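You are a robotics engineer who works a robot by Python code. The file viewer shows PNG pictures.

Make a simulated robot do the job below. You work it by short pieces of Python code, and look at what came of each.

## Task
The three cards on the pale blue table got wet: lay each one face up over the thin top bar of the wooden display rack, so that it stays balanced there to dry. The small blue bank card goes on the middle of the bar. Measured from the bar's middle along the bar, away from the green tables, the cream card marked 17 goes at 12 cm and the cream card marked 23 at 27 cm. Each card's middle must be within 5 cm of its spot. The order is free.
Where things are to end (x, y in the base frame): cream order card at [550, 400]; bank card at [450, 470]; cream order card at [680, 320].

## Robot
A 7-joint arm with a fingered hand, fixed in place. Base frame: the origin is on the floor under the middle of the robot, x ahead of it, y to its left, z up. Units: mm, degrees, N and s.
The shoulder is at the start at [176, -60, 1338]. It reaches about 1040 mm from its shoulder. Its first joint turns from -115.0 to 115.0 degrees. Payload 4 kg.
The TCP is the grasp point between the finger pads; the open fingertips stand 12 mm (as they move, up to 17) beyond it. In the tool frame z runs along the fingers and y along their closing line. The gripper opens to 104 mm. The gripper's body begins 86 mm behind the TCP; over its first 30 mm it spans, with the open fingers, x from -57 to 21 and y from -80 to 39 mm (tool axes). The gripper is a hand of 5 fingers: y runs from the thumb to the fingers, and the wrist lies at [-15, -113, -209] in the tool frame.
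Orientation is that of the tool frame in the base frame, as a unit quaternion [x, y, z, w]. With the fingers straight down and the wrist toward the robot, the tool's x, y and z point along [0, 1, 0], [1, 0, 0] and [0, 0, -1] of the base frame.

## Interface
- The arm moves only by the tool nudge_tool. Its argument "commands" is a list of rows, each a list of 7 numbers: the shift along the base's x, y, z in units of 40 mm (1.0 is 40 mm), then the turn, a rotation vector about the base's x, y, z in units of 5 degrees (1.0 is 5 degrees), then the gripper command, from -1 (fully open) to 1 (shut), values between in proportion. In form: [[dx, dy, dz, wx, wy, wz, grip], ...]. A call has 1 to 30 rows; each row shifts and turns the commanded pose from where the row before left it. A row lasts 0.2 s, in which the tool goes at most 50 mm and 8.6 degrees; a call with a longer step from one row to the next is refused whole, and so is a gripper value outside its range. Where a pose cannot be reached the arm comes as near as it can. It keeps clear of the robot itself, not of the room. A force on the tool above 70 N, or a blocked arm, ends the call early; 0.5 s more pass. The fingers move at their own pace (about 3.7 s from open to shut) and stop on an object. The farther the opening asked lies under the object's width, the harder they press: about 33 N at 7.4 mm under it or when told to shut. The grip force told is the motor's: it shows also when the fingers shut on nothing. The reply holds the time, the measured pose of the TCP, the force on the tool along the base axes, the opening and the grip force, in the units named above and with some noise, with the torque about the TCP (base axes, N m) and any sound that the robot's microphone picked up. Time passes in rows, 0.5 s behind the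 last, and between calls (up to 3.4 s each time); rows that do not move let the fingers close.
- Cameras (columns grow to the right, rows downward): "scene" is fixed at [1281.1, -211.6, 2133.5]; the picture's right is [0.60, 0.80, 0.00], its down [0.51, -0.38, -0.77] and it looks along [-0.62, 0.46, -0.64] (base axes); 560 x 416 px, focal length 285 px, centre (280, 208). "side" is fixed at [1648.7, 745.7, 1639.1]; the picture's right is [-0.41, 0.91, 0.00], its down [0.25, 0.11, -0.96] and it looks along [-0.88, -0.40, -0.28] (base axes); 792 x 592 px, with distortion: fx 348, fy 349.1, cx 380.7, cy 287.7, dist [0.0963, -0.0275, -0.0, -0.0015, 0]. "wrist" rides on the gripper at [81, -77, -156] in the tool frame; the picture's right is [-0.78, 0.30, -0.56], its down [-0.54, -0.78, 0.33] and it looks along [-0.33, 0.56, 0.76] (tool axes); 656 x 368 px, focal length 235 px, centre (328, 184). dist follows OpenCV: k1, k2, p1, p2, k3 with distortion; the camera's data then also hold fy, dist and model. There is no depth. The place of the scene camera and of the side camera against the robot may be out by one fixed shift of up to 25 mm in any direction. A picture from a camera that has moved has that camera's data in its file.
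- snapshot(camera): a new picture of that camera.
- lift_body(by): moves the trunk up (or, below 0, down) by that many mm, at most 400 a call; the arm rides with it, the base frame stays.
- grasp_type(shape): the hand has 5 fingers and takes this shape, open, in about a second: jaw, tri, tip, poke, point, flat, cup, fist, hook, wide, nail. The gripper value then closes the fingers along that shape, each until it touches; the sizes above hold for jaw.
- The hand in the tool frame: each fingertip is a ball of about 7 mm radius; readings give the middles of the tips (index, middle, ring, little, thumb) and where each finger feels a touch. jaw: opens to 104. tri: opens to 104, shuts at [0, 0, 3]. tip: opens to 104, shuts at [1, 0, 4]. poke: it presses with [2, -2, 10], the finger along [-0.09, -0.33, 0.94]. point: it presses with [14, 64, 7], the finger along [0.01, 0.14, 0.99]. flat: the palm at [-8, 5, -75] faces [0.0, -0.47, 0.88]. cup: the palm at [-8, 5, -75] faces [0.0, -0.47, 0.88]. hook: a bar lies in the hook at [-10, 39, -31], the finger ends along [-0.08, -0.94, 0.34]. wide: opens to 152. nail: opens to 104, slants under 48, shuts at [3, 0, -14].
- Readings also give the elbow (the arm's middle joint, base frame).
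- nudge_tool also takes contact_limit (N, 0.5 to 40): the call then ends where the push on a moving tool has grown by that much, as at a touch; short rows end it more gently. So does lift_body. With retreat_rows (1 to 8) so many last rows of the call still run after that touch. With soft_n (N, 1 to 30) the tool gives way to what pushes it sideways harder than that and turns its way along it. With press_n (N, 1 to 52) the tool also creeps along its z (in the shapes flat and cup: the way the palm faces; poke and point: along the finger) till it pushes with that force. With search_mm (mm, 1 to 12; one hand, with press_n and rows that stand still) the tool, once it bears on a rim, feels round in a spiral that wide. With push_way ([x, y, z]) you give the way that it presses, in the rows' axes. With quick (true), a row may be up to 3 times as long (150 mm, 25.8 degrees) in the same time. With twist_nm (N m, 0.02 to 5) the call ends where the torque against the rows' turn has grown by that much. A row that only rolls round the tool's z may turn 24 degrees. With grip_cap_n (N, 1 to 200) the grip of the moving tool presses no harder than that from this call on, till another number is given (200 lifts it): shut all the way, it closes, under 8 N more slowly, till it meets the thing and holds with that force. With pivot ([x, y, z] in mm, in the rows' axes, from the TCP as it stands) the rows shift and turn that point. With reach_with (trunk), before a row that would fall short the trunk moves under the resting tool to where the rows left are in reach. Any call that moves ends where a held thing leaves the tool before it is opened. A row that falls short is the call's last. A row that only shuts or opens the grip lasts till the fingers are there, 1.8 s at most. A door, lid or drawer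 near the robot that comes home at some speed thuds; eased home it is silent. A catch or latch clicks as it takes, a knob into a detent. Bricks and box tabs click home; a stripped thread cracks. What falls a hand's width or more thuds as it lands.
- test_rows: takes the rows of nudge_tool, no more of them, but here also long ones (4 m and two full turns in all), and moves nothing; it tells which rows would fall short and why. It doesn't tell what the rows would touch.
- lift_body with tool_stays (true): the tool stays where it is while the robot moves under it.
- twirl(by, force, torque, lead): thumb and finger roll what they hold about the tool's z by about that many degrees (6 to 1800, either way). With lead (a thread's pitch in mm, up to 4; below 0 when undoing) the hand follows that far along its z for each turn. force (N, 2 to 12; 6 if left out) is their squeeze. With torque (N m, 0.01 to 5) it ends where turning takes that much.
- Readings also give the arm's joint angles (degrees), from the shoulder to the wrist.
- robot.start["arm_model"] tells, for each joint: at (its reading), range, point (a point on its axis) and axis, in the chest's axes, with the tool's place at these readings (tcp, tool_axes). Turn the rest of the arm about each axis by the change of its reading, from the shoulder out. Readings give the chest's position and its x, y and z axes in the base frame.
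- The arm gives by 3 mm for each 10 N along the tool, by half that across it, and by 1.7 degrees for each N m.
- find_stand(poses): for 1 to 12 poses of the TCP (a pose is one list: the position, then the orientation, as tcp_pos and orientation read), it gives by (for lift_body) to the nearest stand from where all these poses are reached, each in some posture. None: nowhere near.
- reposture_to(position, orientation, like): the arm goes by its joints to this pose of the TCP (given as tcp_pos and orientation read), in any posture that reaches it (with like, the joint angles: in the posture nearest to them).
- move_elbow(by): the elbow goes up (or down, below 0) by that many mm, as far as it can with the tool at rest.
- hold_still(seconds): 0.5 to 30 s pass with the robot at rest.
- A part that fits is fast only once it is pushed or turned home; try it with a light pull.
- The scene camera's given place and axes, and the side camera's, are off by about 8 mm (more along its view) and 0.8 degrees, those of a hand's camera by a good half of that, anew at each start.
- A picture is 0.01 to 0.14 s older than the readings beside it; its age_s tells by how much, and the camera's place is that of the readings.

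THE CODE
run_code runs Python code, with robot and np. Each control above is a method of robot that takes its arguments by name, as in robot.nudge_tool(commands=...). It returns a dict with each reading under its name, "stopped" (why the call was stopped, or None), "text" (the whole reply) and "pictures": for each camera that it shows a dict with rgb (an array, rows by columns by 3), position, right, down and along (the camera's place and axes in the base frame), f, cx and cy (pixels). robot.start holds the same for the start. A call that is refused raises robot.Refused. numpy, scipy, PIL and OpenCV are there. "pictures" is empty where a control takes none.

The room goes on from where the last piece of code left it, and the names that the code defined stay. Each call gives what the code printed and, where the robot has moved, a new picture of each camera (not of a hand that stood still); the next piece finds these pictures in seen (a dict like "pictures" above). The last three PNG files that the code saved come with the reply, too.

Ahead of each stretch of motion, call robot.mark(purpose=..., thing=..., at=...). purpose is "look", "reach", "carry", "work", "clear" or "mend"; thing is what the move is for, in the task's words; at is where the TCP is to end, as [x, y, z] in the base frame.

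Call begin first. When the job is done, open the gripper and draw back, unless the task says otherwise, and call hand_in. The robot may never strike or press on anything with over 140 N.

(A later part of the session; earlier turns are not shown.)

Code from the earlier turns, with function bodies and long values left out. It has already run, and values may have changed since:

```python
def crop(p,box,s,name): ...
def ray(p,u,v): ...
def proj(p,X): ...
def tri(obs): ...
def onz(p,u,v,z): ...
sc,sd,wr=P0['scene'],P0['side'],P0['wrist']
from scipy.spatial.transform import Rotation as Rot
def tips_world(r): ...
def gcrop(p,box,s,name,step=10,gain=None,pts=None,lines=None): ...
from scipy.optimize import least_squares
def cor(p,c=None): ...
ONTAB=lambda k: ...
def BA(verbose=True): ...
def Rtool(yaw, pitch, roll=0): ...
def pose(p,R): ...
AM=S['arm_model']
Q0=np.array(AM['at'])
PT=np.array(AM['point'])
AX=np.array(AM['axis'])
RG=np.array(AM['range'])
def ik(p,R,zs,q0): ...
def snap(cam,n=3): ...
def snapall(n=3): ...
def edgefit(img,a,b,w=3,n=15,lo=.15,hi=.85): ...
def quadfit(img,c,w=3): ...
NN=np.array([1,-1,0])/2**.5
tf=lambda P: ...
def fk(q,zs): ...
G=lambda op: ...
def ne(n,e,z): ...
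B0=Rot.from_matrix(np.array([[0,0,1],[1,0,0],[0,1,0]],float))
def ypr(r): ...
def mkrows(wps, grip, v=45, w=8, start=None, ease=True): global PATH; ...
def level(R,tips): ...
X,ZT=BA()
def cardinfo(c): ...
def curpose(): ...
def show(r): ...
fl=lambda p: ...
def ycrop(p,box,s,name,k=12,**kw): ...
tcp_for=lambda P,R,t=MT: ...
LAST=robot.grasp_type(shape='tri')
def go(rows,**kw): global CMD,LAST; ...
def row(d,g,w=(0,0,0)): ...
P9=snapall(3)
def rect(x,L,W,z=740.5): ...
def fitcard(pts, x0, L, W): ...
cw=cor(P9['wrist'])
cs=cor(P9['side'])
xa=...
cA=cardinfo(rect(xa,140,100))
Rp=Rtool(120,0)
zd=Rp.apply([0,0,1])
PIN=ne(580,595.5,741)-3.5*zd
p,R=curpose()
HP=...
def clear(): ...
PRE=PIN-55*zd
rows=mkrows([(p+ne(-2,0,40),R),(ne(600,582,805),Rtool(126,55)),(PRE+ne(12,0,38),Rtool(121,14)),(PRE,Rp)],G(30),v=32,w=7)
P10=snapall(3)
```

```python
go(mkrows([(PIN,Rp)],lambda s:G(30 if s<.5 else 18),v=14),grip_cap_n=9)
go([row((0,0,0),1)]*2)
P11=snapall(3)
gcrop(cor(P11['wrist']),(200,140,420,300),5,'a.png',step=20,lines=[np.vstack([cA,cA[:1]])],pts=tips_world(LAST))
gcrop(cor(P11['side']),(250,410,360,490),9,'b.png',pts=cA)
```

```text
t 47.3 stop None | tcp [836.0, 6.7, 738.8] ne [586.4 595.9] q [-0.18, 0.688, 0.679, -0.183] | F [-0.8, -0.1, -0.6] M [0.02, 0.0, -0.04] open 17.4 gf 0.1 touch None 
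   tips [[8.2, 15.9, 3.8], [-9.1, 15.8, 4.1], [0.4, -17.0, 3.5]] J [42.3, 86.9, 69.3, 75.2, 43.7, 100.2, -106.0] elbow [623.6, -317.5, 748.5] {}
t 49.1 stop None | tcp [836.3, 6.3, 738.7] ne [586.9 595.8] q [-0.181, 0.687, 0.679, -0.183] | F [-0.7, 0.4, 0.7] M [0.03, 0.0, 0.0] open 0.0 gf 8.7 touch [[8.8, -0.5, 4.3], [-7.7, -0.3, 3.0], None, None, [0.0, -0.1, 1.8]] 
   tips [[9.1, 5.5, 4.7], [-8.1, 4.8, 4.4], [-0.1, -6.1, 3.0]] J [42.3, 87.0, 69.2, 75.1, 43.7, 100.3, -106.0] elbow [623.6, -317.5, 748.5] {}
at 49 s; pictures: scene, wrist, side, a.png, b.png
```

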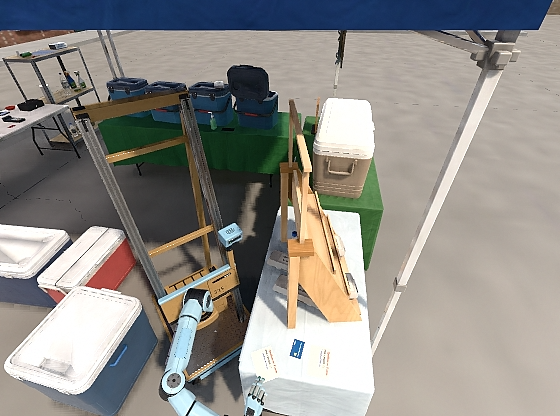

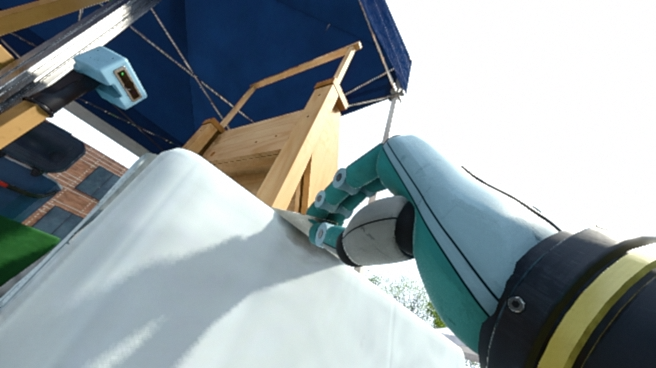

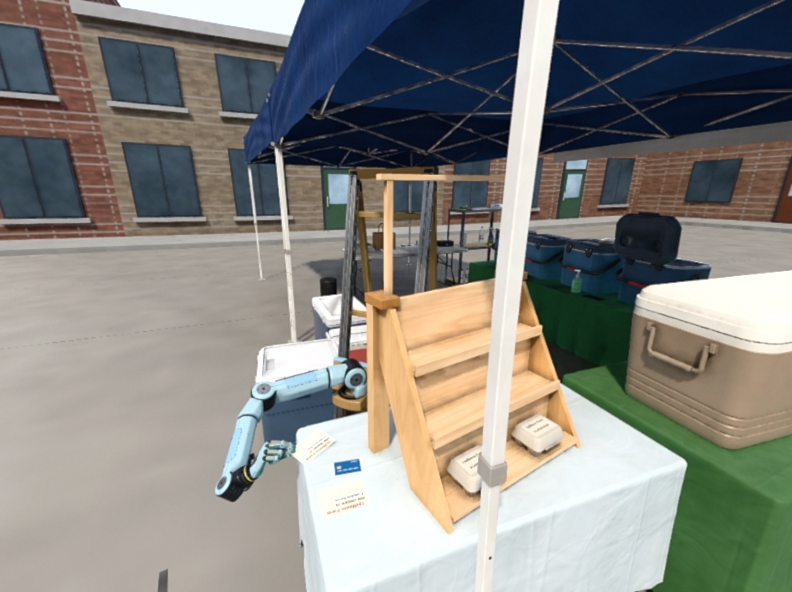

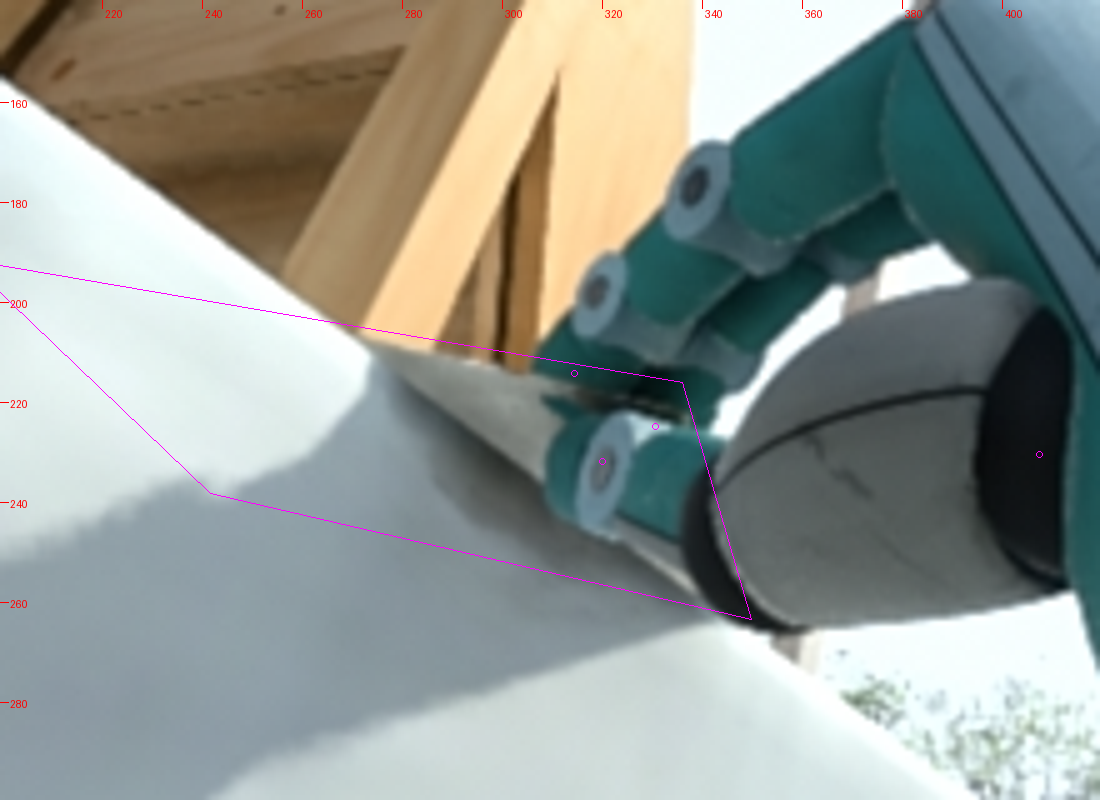

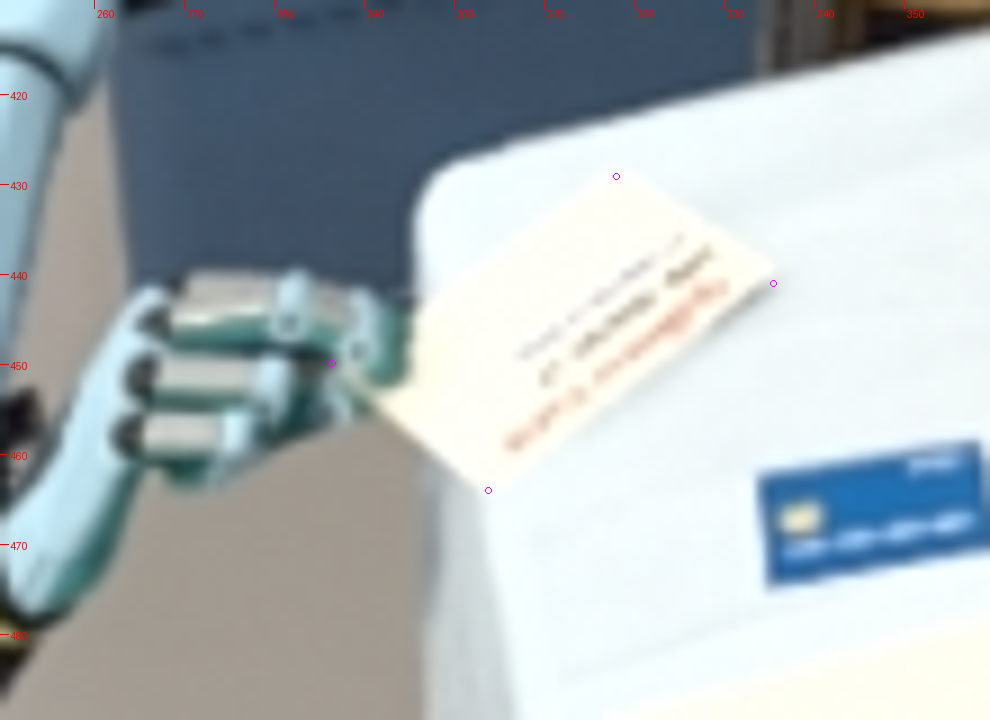

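```python
CMD=None
robot.mark(purpose='carry',thing='cream card marked 17',at=[500,375,1672])
p,R=curpose(); cA_t=R.inv().apply(cA-p); print(cA_t.round(1))
go(mkrows([(p+[0,0,50],R),((815,-15,860),Rtool(112,0))],1,v=25))
P12=snapall(3)
def inhand(ct,r=None):
    r=r or LAST; return np.array(r['tcp_pos'])+Rot.from_quat(r['orientation']).apply(ct)
c=inhand(cA_t); loop=lambda c:np.vstack([c,c[:1]])
gcrop(cor(P12['wrist']),(160,140,420,300),5,'a.png',step=20,lines=[loop(c)])
gcrop(cor(P12['side']),(240,370,350,450),9,'b.png',pts=c)
print('head',tri([(cor(P12['scene']),232,234),(cor(P11['wrist']),128,85)]))
```

```text
[[  1.9   1.6 -17.4]
 [ 98.3   2.1  84.1]
 [ 25.8   3.2 153. ]
 [-70.6   2.7  51.4]]
t 51.0 stop None | tcp [812.4, -16.1, 862.2] ne [585.8 563.1] q [-0.135, 0.692, 0.696, -0.133] | F [-0.3, -0.5, 0.1] M [0.0, -0.02, -0.03] open 0.0 gf 8.9 touch [[7.6, 1.2, 3.0], [-8.0, -0.9, 3.3], None, None, [0.2, -0.1, 2.8]] 
   tips [[8.3, 5.3, 3.9], [-9.1, 4.0, 4.2], [-0.1, -6.1, 3.0]] J [52.3, 76.7, 75.7, 87.6, 52.5, 90.4, -106.8] elbow [565.4, -363.1, 827.9] {}
head (array([ 241.1,  232.3, 1042.9]), [5.8, 5.8])
at 51 s; pictures: scene, wrist, side, a.png, b.png
```

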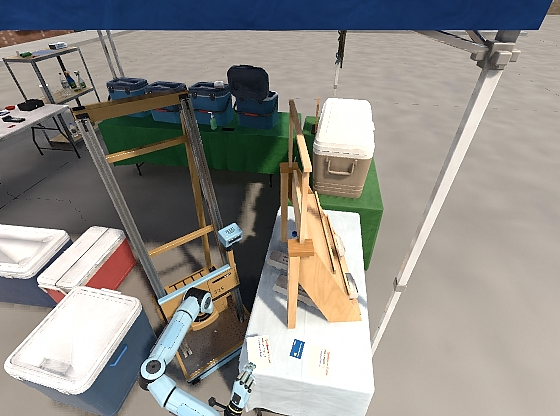

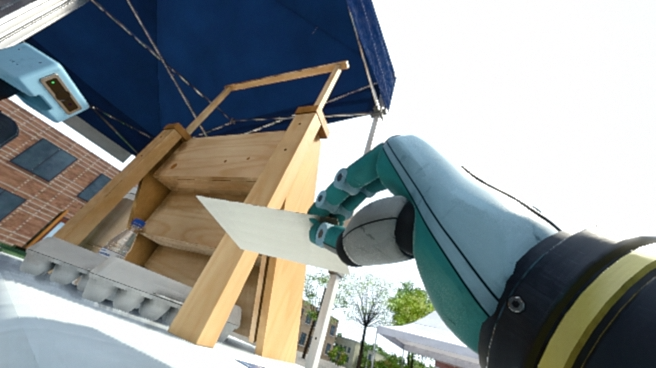

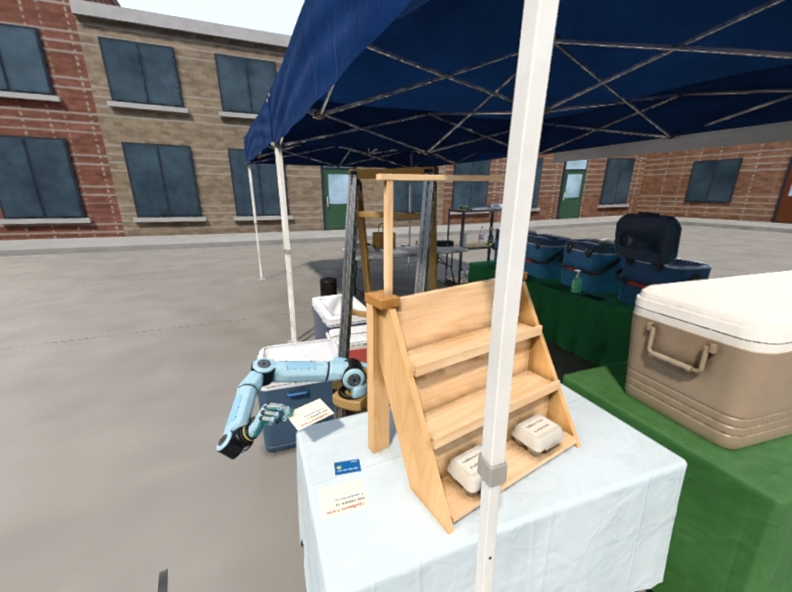

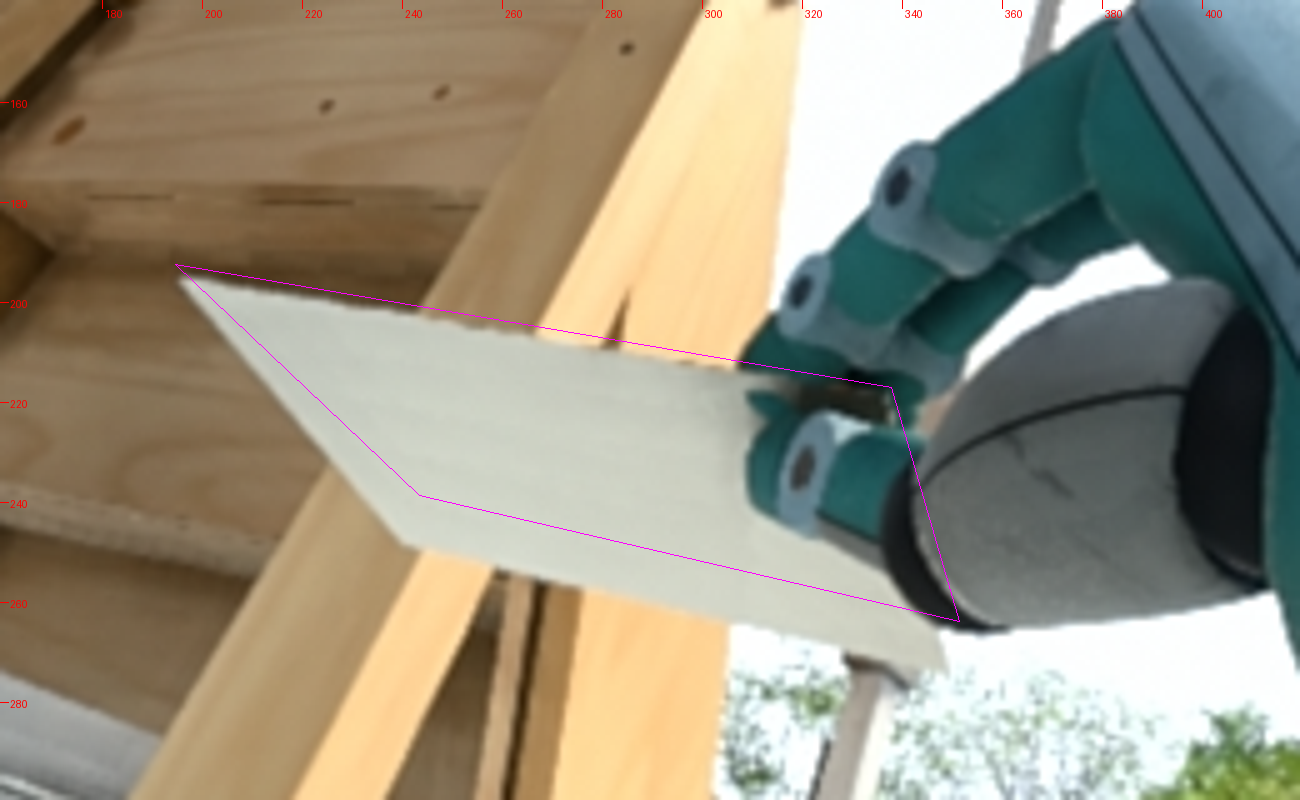

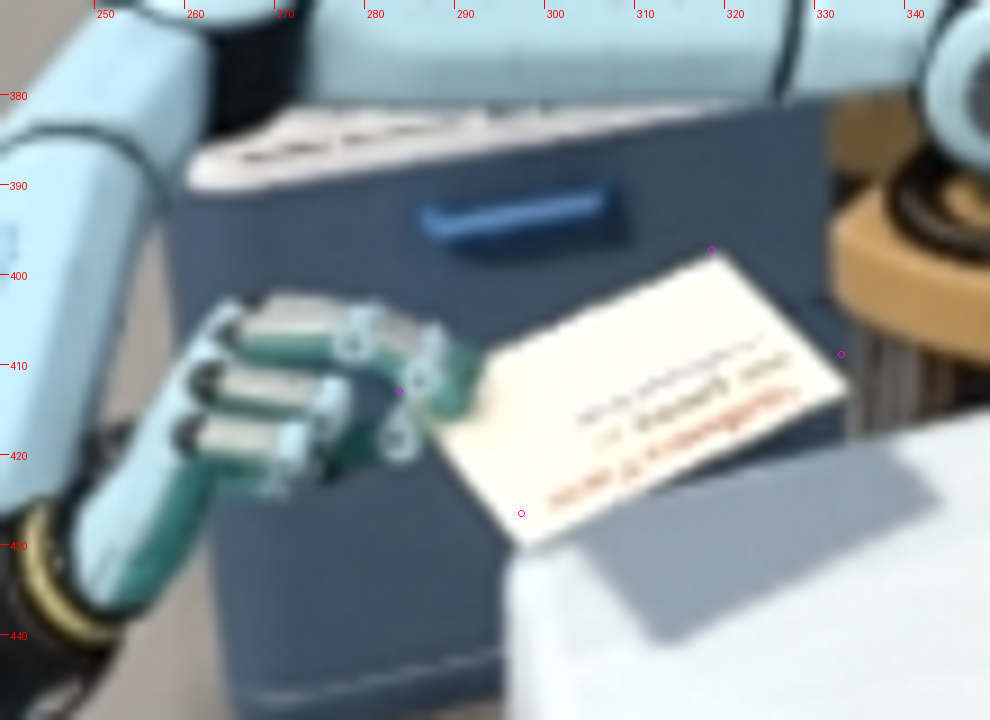

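```python
def fithand(w,uvs,ct0,L,W):
    q=cor(w);m=ct0.mean(0);u=ct0[1]-ct0[0];u/=np.linalg.norm(u);v=ct0[3]-ct0[0];v-=u*(u@v);v/=np.linalg.norm(v)
    base=np.array([-u*L/2-v*W/2,u*L/2-v*W/2,u*L/2+v*W/2,-u*L/2+v*W/2]);nv=np.cross(u,v)
    mk=lambda x:m+x[:3]+Rot.from_rotvec(x[3:]).apply(base)
    def f(x):
        c=mk(x);pr=proj(q,inhand(c,w['r']));r=[]
        for k,uv in uvs:
            if isinstance(k,str): r+=list(pr[int(k[1])]-uv)
            else:
                d=pr[(k+1)%4]-pr[k];d/=np.linalg.norm(d);e=np.array(uv)-pr[k];r.append(d[0]*e[1]-d[1]*e[0])
        r.append(Rot.from_rotvec(x[3:]).apply(nv)@(np.array([0,-.3,3])-c[0])/1.5)
        return r+list(x[:3]/8)
    s=least_squares(f,np.zeros(6));c=mk(s.x);print('res',np.round(s.fun,1));print(c.round(1),'mid',c.mean(0).round(1));return c
cA_t=fithand(P12['wrist'],[('c1',(194.8,195.2)),('c2',(240,248)),('c3',(349.3,274)),(0,(300,212.8))],cA_t,140,100)
def Rplace(ct,yaw):
    u=ct[1]-ct[0];u/=np.linalg.norm(u);nv=np.cross(ct[3]-ct[0],u);nv/=np.linalg.norm(nv);nv*=np.sign(nv[1])
    a=np.radians(yaw);U=np.array([np.cos(a),np.sin(a),0]);Z=np.array([0,0,1.])
    return Rot.from_matrix(np.stack([U,np.cross(Z,U),Z],1)@np.stack([u,np.cross(nv,u),nv],1).T)
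eul=lambda R:(R*B0.inv()).as_euler('ZYX',degrees=True).round(1)
csc=cor(sc); far=(onz(csc,288.5,98.5,1671)+onz(csc,293.2,98.3,1671))/2; near=(X['bar1']+X['bar2'])/2
print(far,near,(far+near)/2,np.degrees(np.arctan2(*(near-far)[1::-1])))
BM=np.array([453,472,1671.]);BA_=-33.3;BD=np.array([np.cos(np.radians(BA_)),np.sin(np.radians(BA_)),0]);BP=np.array([-BD[1],BD[0],0])
Rl=Rplace(cA_t,BA_+90);TL=BM+120*BD-Rl.apply(cA_t.mean(0));print(eul(Rl),TL)
for zs in (1037,1137):
  rows=mkrows([((720,20,1500),Rtool(75,0)),(TL-BP*170+[0,0,35],Rtool(25,0)),(TL-BP*40+[0,0,35],Rl)],1,start=(np.array([812,-16,862+zs-737]),Rtool(112,0)))
  q=np.array(LAST['joint angles']);print(zs)
  for i,(P,Rk) in enumerate(zip(*PATH)):
    q,e=ik(P,Rk,zs,q);pts=fk(q,zs)[2]
    if i%2==0: print(P.round(0),q.round(0),round(e,1),pts[3].round(0),pts[5].round(0))
gcrop(cor(P12['wrist']),(210,50,360,140),8,'a.png',pts=[X['bar1'],X['bar2'],X['bar1b'],far-12.5*BP,far-12.5*BP-[0,0,15]])
```

```text
res [ 0.   0.1 -0.  -0.2  0.   0.1 -0.1 -0.  -0.2 -0.8  0.2]
[[  1.3   0.9 -15.6]
 [ 96.7   0.6  86.8]
 [ 23.8  -8.1 154.7]
 [-71.6  -7.9  52.3]] mid [12.6 -3.6 69.5]
[ 182.03077099  658.24600041 1671.        ] [ 727.59495927  298.28277568 1671.13603279] [ 454.81286513  478.26438805 1671.0680164 ] -33.416826358407896
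[13.9 -3.5 -3.6] [ 488.58516995  377.46682332 1671.15927119]
1037
[ 812.  -16. 1162.] [  45.   79.   75.   74.   52.   94. -101.] 0.0 [ 553. -329. 1110.] [ 904. -204. 1049.]
[ 797.  -10. 1216.] [  50.   74.   78.   82.   57.   86. -105.] 0.0 [ 522. -350. 1149.] [ 869. -206. 1102.]
[ 768.    3. 1300.] [  59.   66.   85.   93.   66.   74. -111.] 0.0 [ 467. -370. 1209.] [ 806. -203. 1186.]
[ 734.   21. 1381.] [  67.   58.   94.  102.   77.   62. -118.] 0.0 [ 406. -375. 1264.] [ 735. -189. 1268.]
[ 693.   44. 1458.] [  77.   51.  107.  108.   92.   51. -127.] 0.0 [ 338. -366. 1313.] [ 656. -163. 1344.]
[ 643.   73. 1527.] [  90.   44.  123.  113.  112.   41. -138.] 0.0 [ 263. -338. 1358.] [ 568. -123. 1413.]
[ 585.  110. 1584.] [ 109.   37.  144.  115.  136.   34. -151.] 0.0 [ 176. -287. 1394.] [ 475.  -69. 1471.]
[ 520.  155. 1628.] [  99.   38.  147.  111.  150.   27. -172.] 69.0 [ 214. -295. 1392.] [ 460.  -32. 1506.]
[ 466.  213. 1669.] [  94.   31.  147.   99.  147.   22. -172.] 151.5 [ 238. -248. 1420.] [ 465.   17. 1566.]
[ 446.  293. 1700.] [  38.   24.  147.   94.   39.  -77. -104.] 0.0 [ 359. -131. 1438.] [ 259.  205. 1581.]
[ 467.  344. 1706.] [ 38.  14. 135.  86.  42. -73. -98.] 0.0 [ 305.  -82. 1456.] [ 276.  274. 1581.]
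1137
[ 812.  -16. 1262.] [ 43.  80.  75.  69.  52.  95. -99.] 0.0 [ 547. -315. 1204.] [ 904. -204. 1149.]
[ 792.   -8. 1311.] [  49.   74.   78.   80.   57.   85. -105.] 0.0 [ 510. -346. 1245.] [ 858. -206. 1197.]
[ 755.   10. 1385.] [  59.   66.   85.   96.   67.   70. -116.] 0.0 [ 445. -376. 1304.] [ 778. -198. 1272.]
[ 711.   33. 1455.] [  70.   60.   95.  109.   82.   57. -129.] 0.0 [ 377. -387. 1355.] [ 690. -175. 1341.]
[ 660.   63. 1517.] [  81.   52.  108.  119.  104.   48. -145.] 0.0 [ 303. -375. 1410.] [ 598. -138. 1404.]
[ 603.   98. 1570.] [  96.   42.  127.  127.  131.   46. -160.] 0.0 [ 214. -329. 1467.] [ 504.  -87. 1457.]
[ 542.  138. 1613.] [ 110.   38.  147.  129.  153.   43. -172.] 17.0 [ 150. -290. 1491.] [ 430.  -36. 1496.]
[ 485.  188. 1653.] [ 107.   35.  147.  123.  151.   42. -172.] 106.6 [ 170. -275. 1503.] [ 441.  -13. 1526.]
[ 447.  255. 1689.] [ 102.   28.  147.  112.  149.   37. -172.] 187.1 [ 199. -230. 1528.] [ 459.   39. 1581.]
[ 457.  327. 1706.] [  98.   17.  147.   95.  149.   26. -172.] 226.2 [ 221. -154. 1553.] [ 468.  115. 1652.]
at 51 s; pictures: a.png
```

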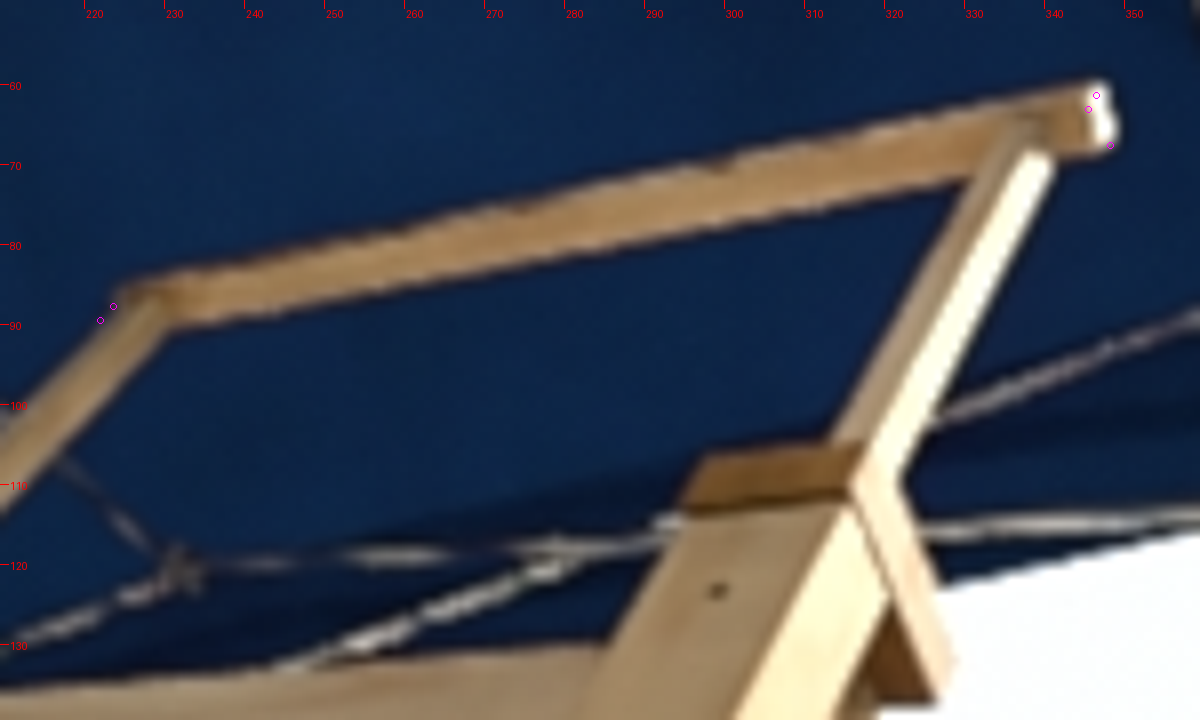

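```python
LAST=robot.lift_body(by=300); CMD=None; show(LAST)
HOV=TL-BP*15+[0,0,30]
rows=mkrows([((720,20,1500),Rtool(75,0)),(TL-BP*190+[0,0,35],Rtool(25,0)),(HOV,Rl)],1)
print(len(rows),robot.test_rows(commands=rows)['text'])
qs=np.array(LAST['joint angles']);zs=LAST['chest position'][2]
qg,e=ik(TL-BP*170+[0,0,35],Rtool(22,-3),zs,np.array([20,20,100,90,45,-60,-100.]));print(qg.round(0),e)
for s in np.linspace(0,1,11):
    P,Rk,pts=fk(qs+(qg-qs)*s,zs);c=P+Rk.apply(cA_t);print(P.round(0),eul(Rk),'card-bar',((c-BM)@BP).max().round(0),c[:,2].min().round(0),pts[3].round(0),pts[5].round(0))
```

```text
t 55.0 stop None | tcp [813.6, -14.3, 1158.7] ne [585.4 565.2] q [-0.136, 0.692, 0.696, -0.135] | F [-0.4, 0.0, -0.1] M [0.02, 0.03, -0.02] open 0.0 gf 9.1 touch [[9.7, 1.3, 3.1], [-8.0, 0.1, 4.1], None, None, [-0.4, -0.1, 2.4]] 
   tips [[8.9, 5.8, 4.6], [-9.1, 4.0, 4.2], [0.7, -5.3, 3.0]] J [46.4, 87.1, 86.9, 73.9, 41.0, 87.2, -95.1] elbow [552.5, -337.6, 1058.8] {}
21 would fall short: row 13, 14, 15, 16, 17, 18, 19, 20 (row 13: joint 3, 7 at its end (1 is at the shoulder); short by 19.0 mm and 2.0 degrees; another posture of the arm reaches the last pose; with reach_with the robot looks for a place from which the rows are in reach)
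fingertips at the last pose, as now bent (base frame): [[481.0, 376.0, 1708.0], [485.0, 359.0, 1708.0], [422.0, 326.0, 1696.0], [421.0, 313.0, 1695.0], [483.0, 366.0, 1698.0]]
[  -5.   40.  147.   98.   14.  -99. -134.] 17.063546099277563
[ 811.  -14. 1160.] [ 1.12e+02 -1.00e-01 -2.00e-01] card-bar -121.0 1152.0 [ 552. -339. 1058.] [ 904. -202. 1046.]
[ 837.   89. 1222.] [102.5   6.   -1.1] card-bar -20.0 1197.0 [ 573. -307. 1097.] [ 901. -122. 1132.]
[ 845.  184. 1285.] [92.1 10.7 -4.6] card-bar 84.0 1246.0 [ 588. -271. 1135.] [ 877.  -41. 1214.]
[ 836.  266. 1350.] [80.9 13.  -9.9] card-bar 165.0 1304.0 [ 596. -233. 1172.] [ 834.   36. 1291.]
[ 810.  332. 1420.] [ 69.6  12.3 -15.5] card-bar 218.0 1373.0 [ 597. -195. 1208.] [ 772.  104. 1361.]
[ 765.  376. 1492.] [ 58.8   9.  -19.5] card-bar 241.0 1447.0 [ 592. -157. 1243.] [ 694.  159. 1424.]
[ 704.  397. 1562.] [ 49.    4.1 -21. ] card-bar 230.0 1522.0 [ 579. -121. 1276.] [ 604.  199. 1477.]
[ 631.  393. 1625.] [ 40.2  -0.9 -19.2] card-bar 186.0 1595.0 [ 561.  -87. 1306.] [ 505.  220. 1520.]
[ 550.  364. 1674.] [ 32.1  -4.6 -14.4] card-bar 113.0 1657.0 [ 537.  -58. 1335.] [ 403.  222. 1551.]
[ 469.  314. 1702.] [25.2 -5.6 -7.2] card-bar 21.0 1699.0 [ 508.  -34. 1360.] [ 303.  204. 1571.]
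[ 394.  249. 1706.] [20.3 -3.3  1. ] card-bar -80.0 1700.0 [ 476.  -15. 1384.] [ 209.  167. 1580.]
at 55 s; pictures: scene, wrist, side
```

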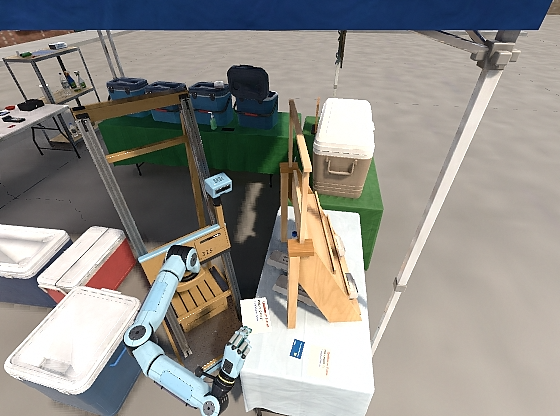

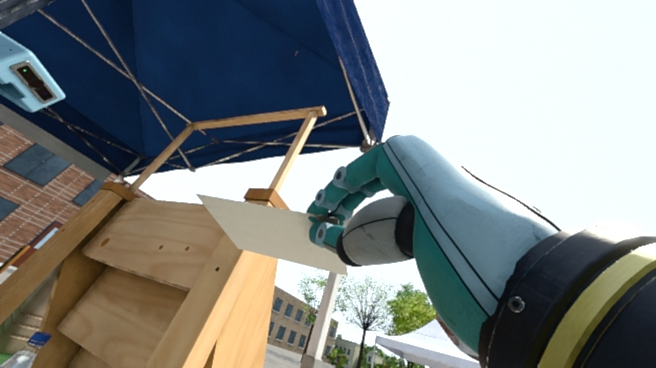

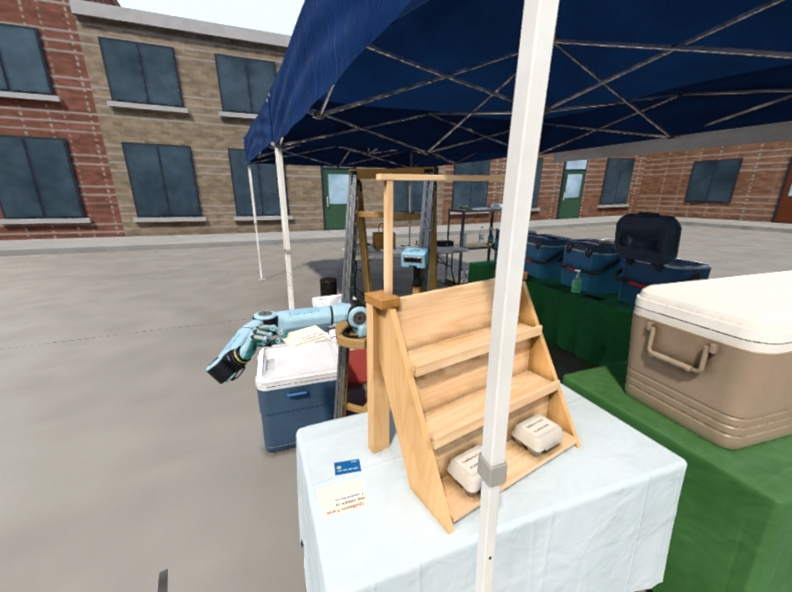

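```python
import time
AXn=AX/np.linalg.norm(AX,axis=1)[:,None];KK=[np.array([[0,-a[2],a[1]],[a[2],0,-a[0]],[-a[1],a[0],0]]) for a in AXn];KK2=[k@k for k in KK];TA=np.array(AM['tool_axes']).T;TC=np.array(AM['tcp']);I3=np.eye(3)
def fkj(q,zs):
    R=I3;t=np.array([176.8+(1338-zs)*0.1825,-0.3,zs]);pts=np.empty((7,3));ax=np.empty((7,3));a=np.radians(q-Q0);s=np.sin(a);c=np.cos(a)
    for i in range(7):
        pts[i]=R@PT[i]+t;ax[i]=R@AXn[i];R=R@(I3+s[i]*KK[i]+(1-c[i])*KK2[i]);t=pts[i]-R@PT[i]
    p=R@TC+t
    return p,R@TA,pts,np.vstack([np.cross(ax,p-pts).T,ax.T*300])
def sim(q,zs,Ps,Rs,sub=2):
    q=np.array(q,float);out=[q.copy()];err=0;PP=[];Ms=Rs.as_matrix()
    for P,Mk in zip(Ps[1:],Ms[1:]):
        for it in range(5):
            p,R,pts,J=fkj(q,zs);E=Mk@R.T
            e=np.concatenate([P-p,150*np.array([E[2,1]-E[1,2],E[0,2]-E[2,0],E[1,0]-E[0,1]])])
            if it<2:e*=.5
            q=np.clip(q+np.degrees(J.T@np.linalg.solve(J@J.T+100*np.eye(6),e)),RG[:,0],RG[:,1])
        err=max(err,np.linalg.norm(e));out.append(q.copy());PP.append(pts)
    return np.array(out),err,np.array(PP)
def carry_wps(x,HOV,Rl): return [(x[0:3],Rtool(x[3],x[4])),(HOV-BP*x[5]+BD*x[6]+[0,0,x[7]],Rtool(x[8],x[9])),(HOV,Rl)]
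def carry_cost(x,HOV,Rl,ct,verbose=False):
    rows=mkrows(carry_wps(x,HOV,Rl),1);Ps,Rs=PATH
    Q,err,PP=sim(LAST['joint angles'],LAST['chest position'][2],Ps,Rs)
    pen=0;dm=1e9
    pts=np.vstack([ct,ct.mean(0),(ct+np.roll(ct,1,0))/2])
    for k,(P,Rk) in enumerate(zip(Ps,Rs)):
        c=P+Rk.apply(pts);d=np.hypot(np.maximum(-((c-BM)@BP)-np.where(c[:,2]<1350,70,12),0),np.maximum(c[:,2]-1671,0)).min();dm=min(dm,d)
        pen+=max(0,(26 if k>len(Ps)-5 else 45)-d)*10
    marg=np.minimum(Q-RG[:,0],RG[:,1]-Q).min(0)
    tr=np.abs(np.diff(Q,axis=0))
    cost=tr.sum()*.5+(tr**2).sum()*.02+err*30+pen+(np.maximum(0,22-marg)**2).sum()+len(rows)*10
    if verbose: print('rows',len(rows),'err',round(err,1),'clear',round(dm),'marg',marg.round(0));print(np.hstack([Ps,np.array([eul(r) for r in Rs]),Q]).round(0)[::2].astype(int))
    return cost
def search(f,x,sg,T=40,seed=0):
    rng=np.random.default_rng(seed);best=f(x);t0=time.time();n=0
    while time.time()-t0<T:
        y=x+sg*rng.normal(size=len(x))*rng.choice([.15,.4,1]);c=f(y);n+=1
        if c<best:best,x=c,y
    print(n,best,x.round(0));return x
SG=np.array([70,70,80,25,20,40,50,15,15,12.])
xc=search(lambda x:carry_cost(x,HOV,Rl,cA_t),np.array([700,-20,1550,50,25,170,0,5,25,5.]),SG)
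carry_cost(xc,HOV,Rl,cA_t,True)
rows=mkrows(carry_wps(xc,HOV,Rl),1);print(robot.test_rows(commands=rows)['text'])
```

```text
1490 555.0420008578288 [ 934. -220. 1732.   31.   10.  -25.  264.   43.  -19.   -6.]
rows 28 err 0.0 clear 30 marg [ 47.  28.  20.  61. 103.  28.  67.]
[[ 814  -14 1159  112    0    0   46   87   87   74   41   87  -95]
 [ 824  -33 1211  105    0    0   49   83   89   74   44   81  -95]
 [ 840  -60 1295   93    2    1   54   76   92   75   48   71  -95]
 [ 855  -83 1381   80    3    2   59   69   96   74   52   60  -95]
 [ 867 -101 1468   66    5    1   62   61   99   72   55   47  -96]
 [ 875 -111 1557   51    6    1   65   52  101   68   58   34  -97]
 [ 875 -105 1641   35    6    0   65   42  102   64   60   18  -98]
 [ 860  -67 1711   19    5   -1   62   36  109   63   59   -5 -105]
 [ 824    9 1738    6    2   -2   55   35  118   68   40  -31 -101]
 [ 781   88 1739   -1    0   -2   50   28  116   73   35  -47  -96]
 [ 730  162 1736   -4   -2   -2   45   20  113   75   36  -57  -94]
 [ 669  228 1730   -4   -4   -2   42   14  112   77   39  -63  -93]
 [ 602  287 1721    0   -4   -2   40   11  116   80   41  -67  -93]
 [ 529  337 1710    8   -4   -3   37   10  123   82   42  -70  -94]
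 [ 480  365 1701   14   -4   -4   35   11  127   84   43  -71  -94]]
every row is in reach
fingertips at the last pose, as now bent (base frame): [[481.0, 376.0, 1708.0], [485.0, 359.0, 1708.0], [422.0, 325.0, 1696.0], [421.0, 313.0, 1695.0], [483.0, 366.0, 1698.0]]
at 55 s; pictures: scene, wrist, side
```

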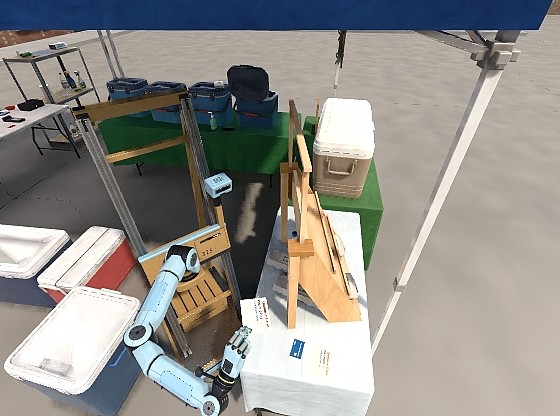

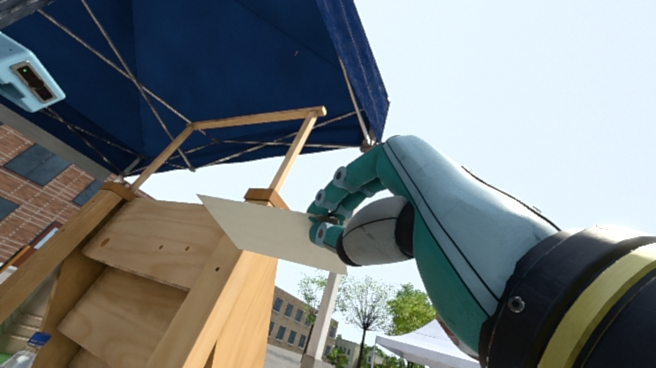

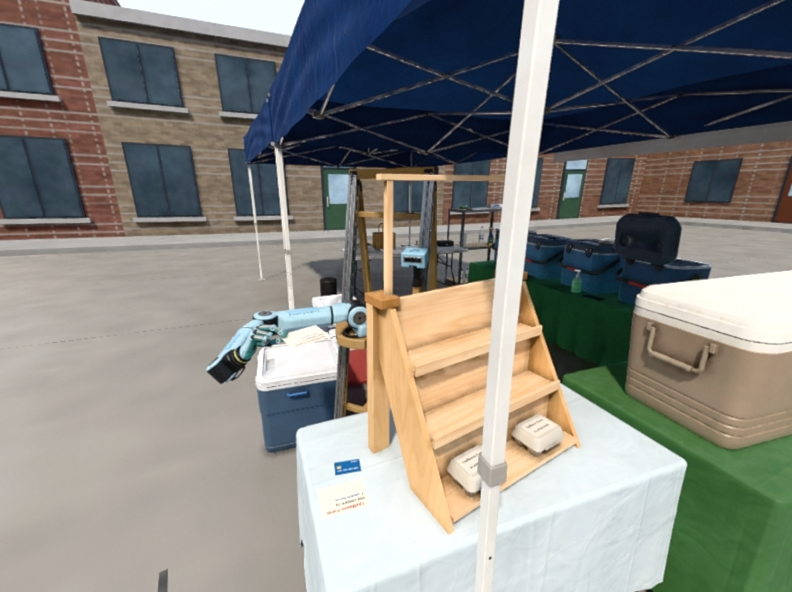

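```python
robot.mark(purpose='carry',thing='cream card marked 17',at=fl(TL))
go(rows)
P13=snapall(3)
def barlines(W=25,H=15): return [[BM+BD*s+BP*o+[0,0,-h] for s in np.linspace(-40,330,12)] for o,h in((-W/2,0),(-W/2,H),(W/2,H))]
c=inhand(cA_t)
gcrop(cor(P13['wrist']),(0,0,656,368),2,'a.png',step=20,lines=[loop(c)]+barlines())
gcrop(cor(P13['scene']),(250,90,340,190),9,'b.png',pts=c)
gcrop(cor(P13['side']),(360,140,510,220),7,'c.png',pts=c)
```

```text
t 61.1 stop None | tcp [478.7, 363.6, 1705.0] ne [ 81.4 595.6] q [0.408, 0.552, 0.558, 0.467] | F [0.1, 0.2, -0.4] M [0.02, -0.02, 0.0] open 0.0 gf 8.7 touch [[10.3, 1.9, 3.5], [-8.2, 0.2, 4.0], None, None, [-0.6, -0.6, 3.8]] 
   tips [[8.9, 6.3, 4.1], [-9.1, 4.0, 4.2], [1.4, -4.6, 2.8]] J [35.1, 10.0, 127.9, 83.7, 43.2, -70.8, -94.6] elbow [292.0, -62.5, 1461.9] {}
at 61 s; pictures: scene, wrist, side, a.png, b.png, c.png
```

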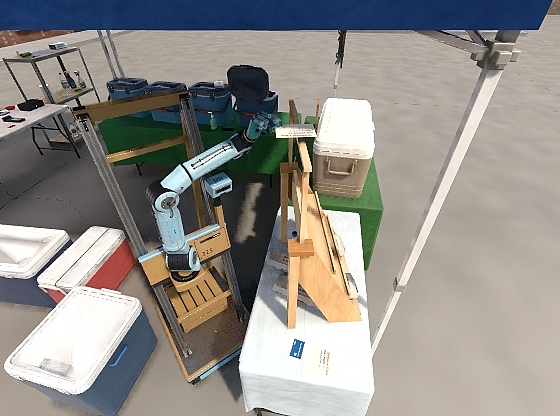

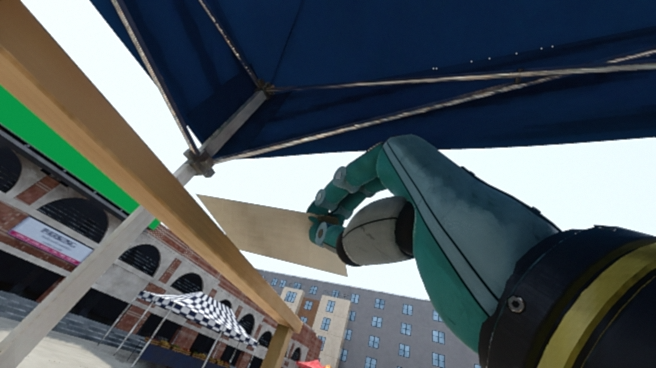

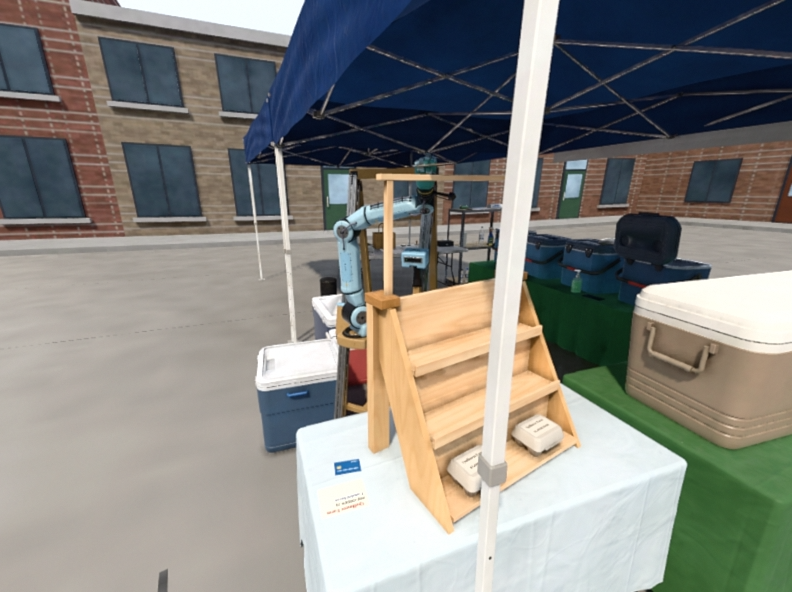

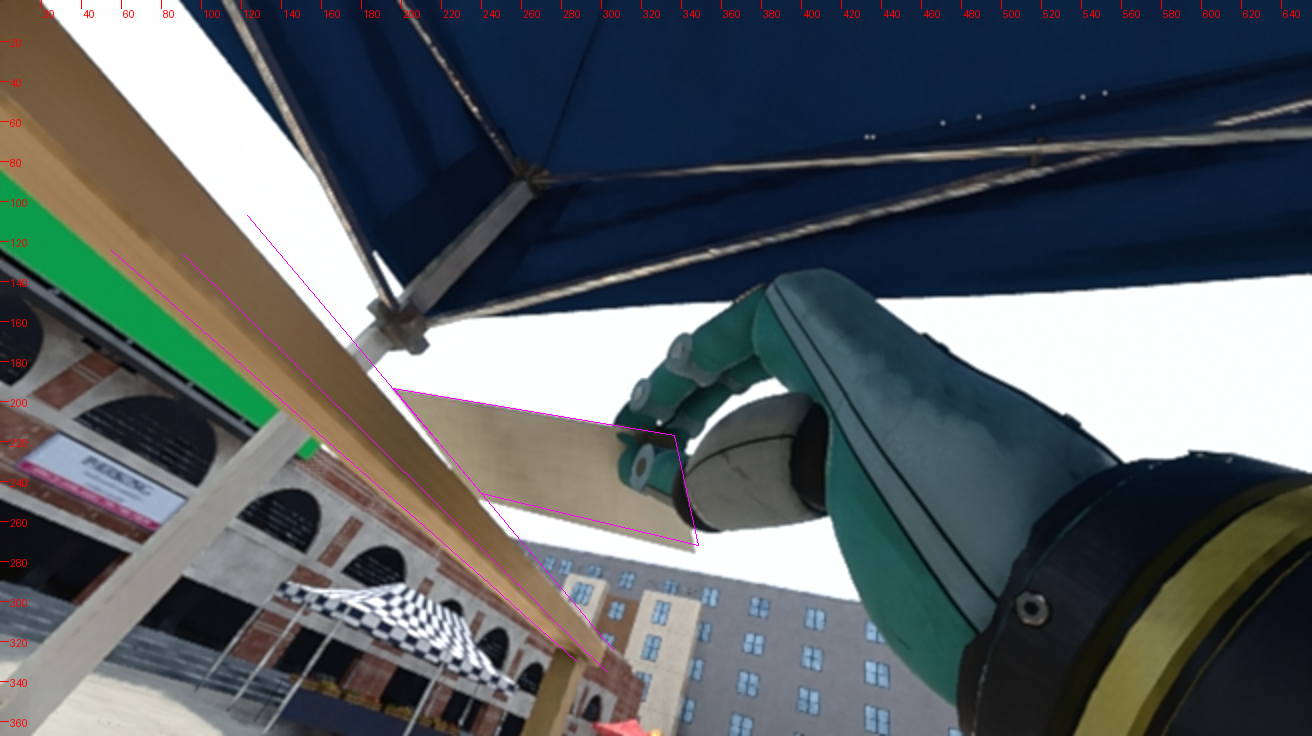

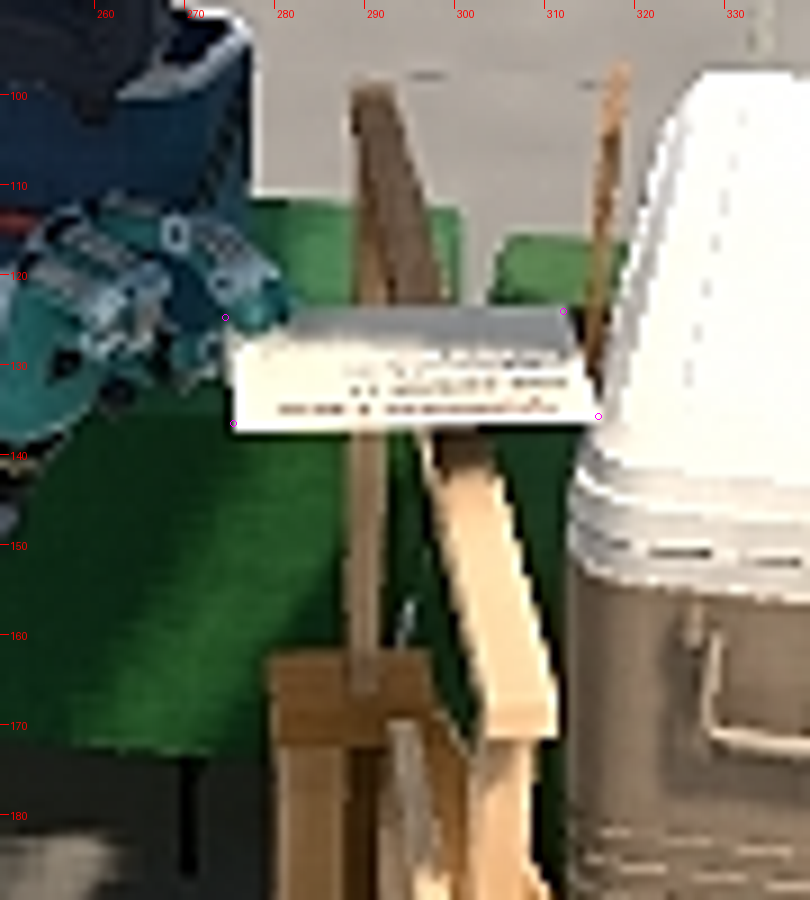

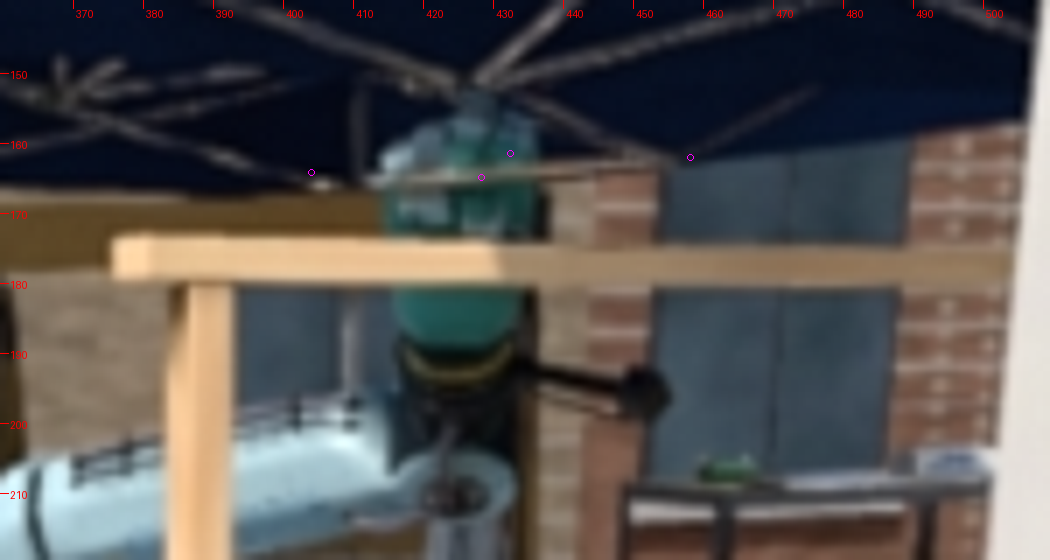

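```python
def edgepts(p,a,b,w=4,ch=None):
    img=p['f32'].mean(2) if ch is None else p['f32']@np.array(ch,float)
    l=edgefit(img,a,b,w=w,n=21,lo=0,hi=1);l=l/np.hypot(*l[:2])
    return [np.array(x,float)-l[:2]*(l[:2]@x+l[2]) for x in (a,b)]
w13=P13['wrist'];BE=[]
def addE(p,a,b,side,bot,**k):
    for uv in edgepts(p,a,b,**k): BE.append((p,uv,side,bot))
addE(w13,(40,22),(165,165),-1,0);addE(w13,(187,189),(255,268),-1,0)
addE(w13,(5,89),(130,198),1,1,ch=(1,0,0));addE(w13,(10,54),(150,190),-1,1,ch=(1,0,0),w=6)
addE(sc,(294,103),(301,129),1,0,ch=(1,-1,0),w=2);addE(sc,(303.5,137),(310.5,164),1,0,w=2);addE(sc,(296.6,137),(302.6,164),-1,0,w=2)
addE(sd,(392,173.4),(440,174),1,0,w=2);addE(sd,(450,174.2),(485,174.5),1,0,w=2,ch=(1,0,-1));addE(sd,(396,179.8),(440,180),-1,1,w=2);addE(sd,(455,180.2),(485,180.4),-1,1,w=2,ch=(1,0,-1))
BM0=BM.copy();BP0=BP.copy()
def fitbar(extra=lambda x:[]):
    global BM,BD,BP,BA_
    def f(x):
        a=np.radians(x[2]);d=np.array([np.cos(a),np.sin(a),0]);pp=np.array([-d[1],d[0],0]);m=BM0+BP0*x[0]+[0,0,x[1]];r=[]
        for p,uv,s,b in BE:
            q=cor(p);o,dr=ray(q,*uv);P=m+pp*s*x[3]/2-[0,0,b*x[4]];nv=np.cross(P-o,d);nv/=np.linalg.norm(nv);r.append(nv@dr*q['f']/(1.5 if p['cam']=='wrist' else .6))
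        return r+[(x[3]-25)/1,(x[4]-15)/1]+extra(x)
    s=least_squares(f,[0,0,-33.3,25,15]);x=s.x;print(x.round(2),np.round(s.fun,1))
    BM=BM0+BP0*x[0]+[0,0,x[1]];BA_=x[2];BD=np.array([np.cos(np.radians(BA_)),np.sin(np.radians(BA_)),0]);BP=np.array([-BD[1],BD[0],0]);print(BM,BM+120*BD,BM+270*BD)
fitbar()
gcrop(cor(w13),(180,170,360,340),6,'a.png',lines=barlines())
```

```text
[  5.4   -0.16 -33.37  25.11  15.57] [ 0.3  0.2 -0.5  0.3 -0.2 -0.2  0.2  0.2  0.2  0.6 -0.4 -0.5  0.1  0.6
  1.   0.3 -0.1  0.5  0.3  0.1 -0.4 -1.   0.1  0.6]
[ 455.96233226  476.50971987 1670.84367918] [ 556.17630158  410.5009299  1670.84367918] [ 681.44376323  327.98994243 1670.84367918]
at 61 s; pictures: a.png
```

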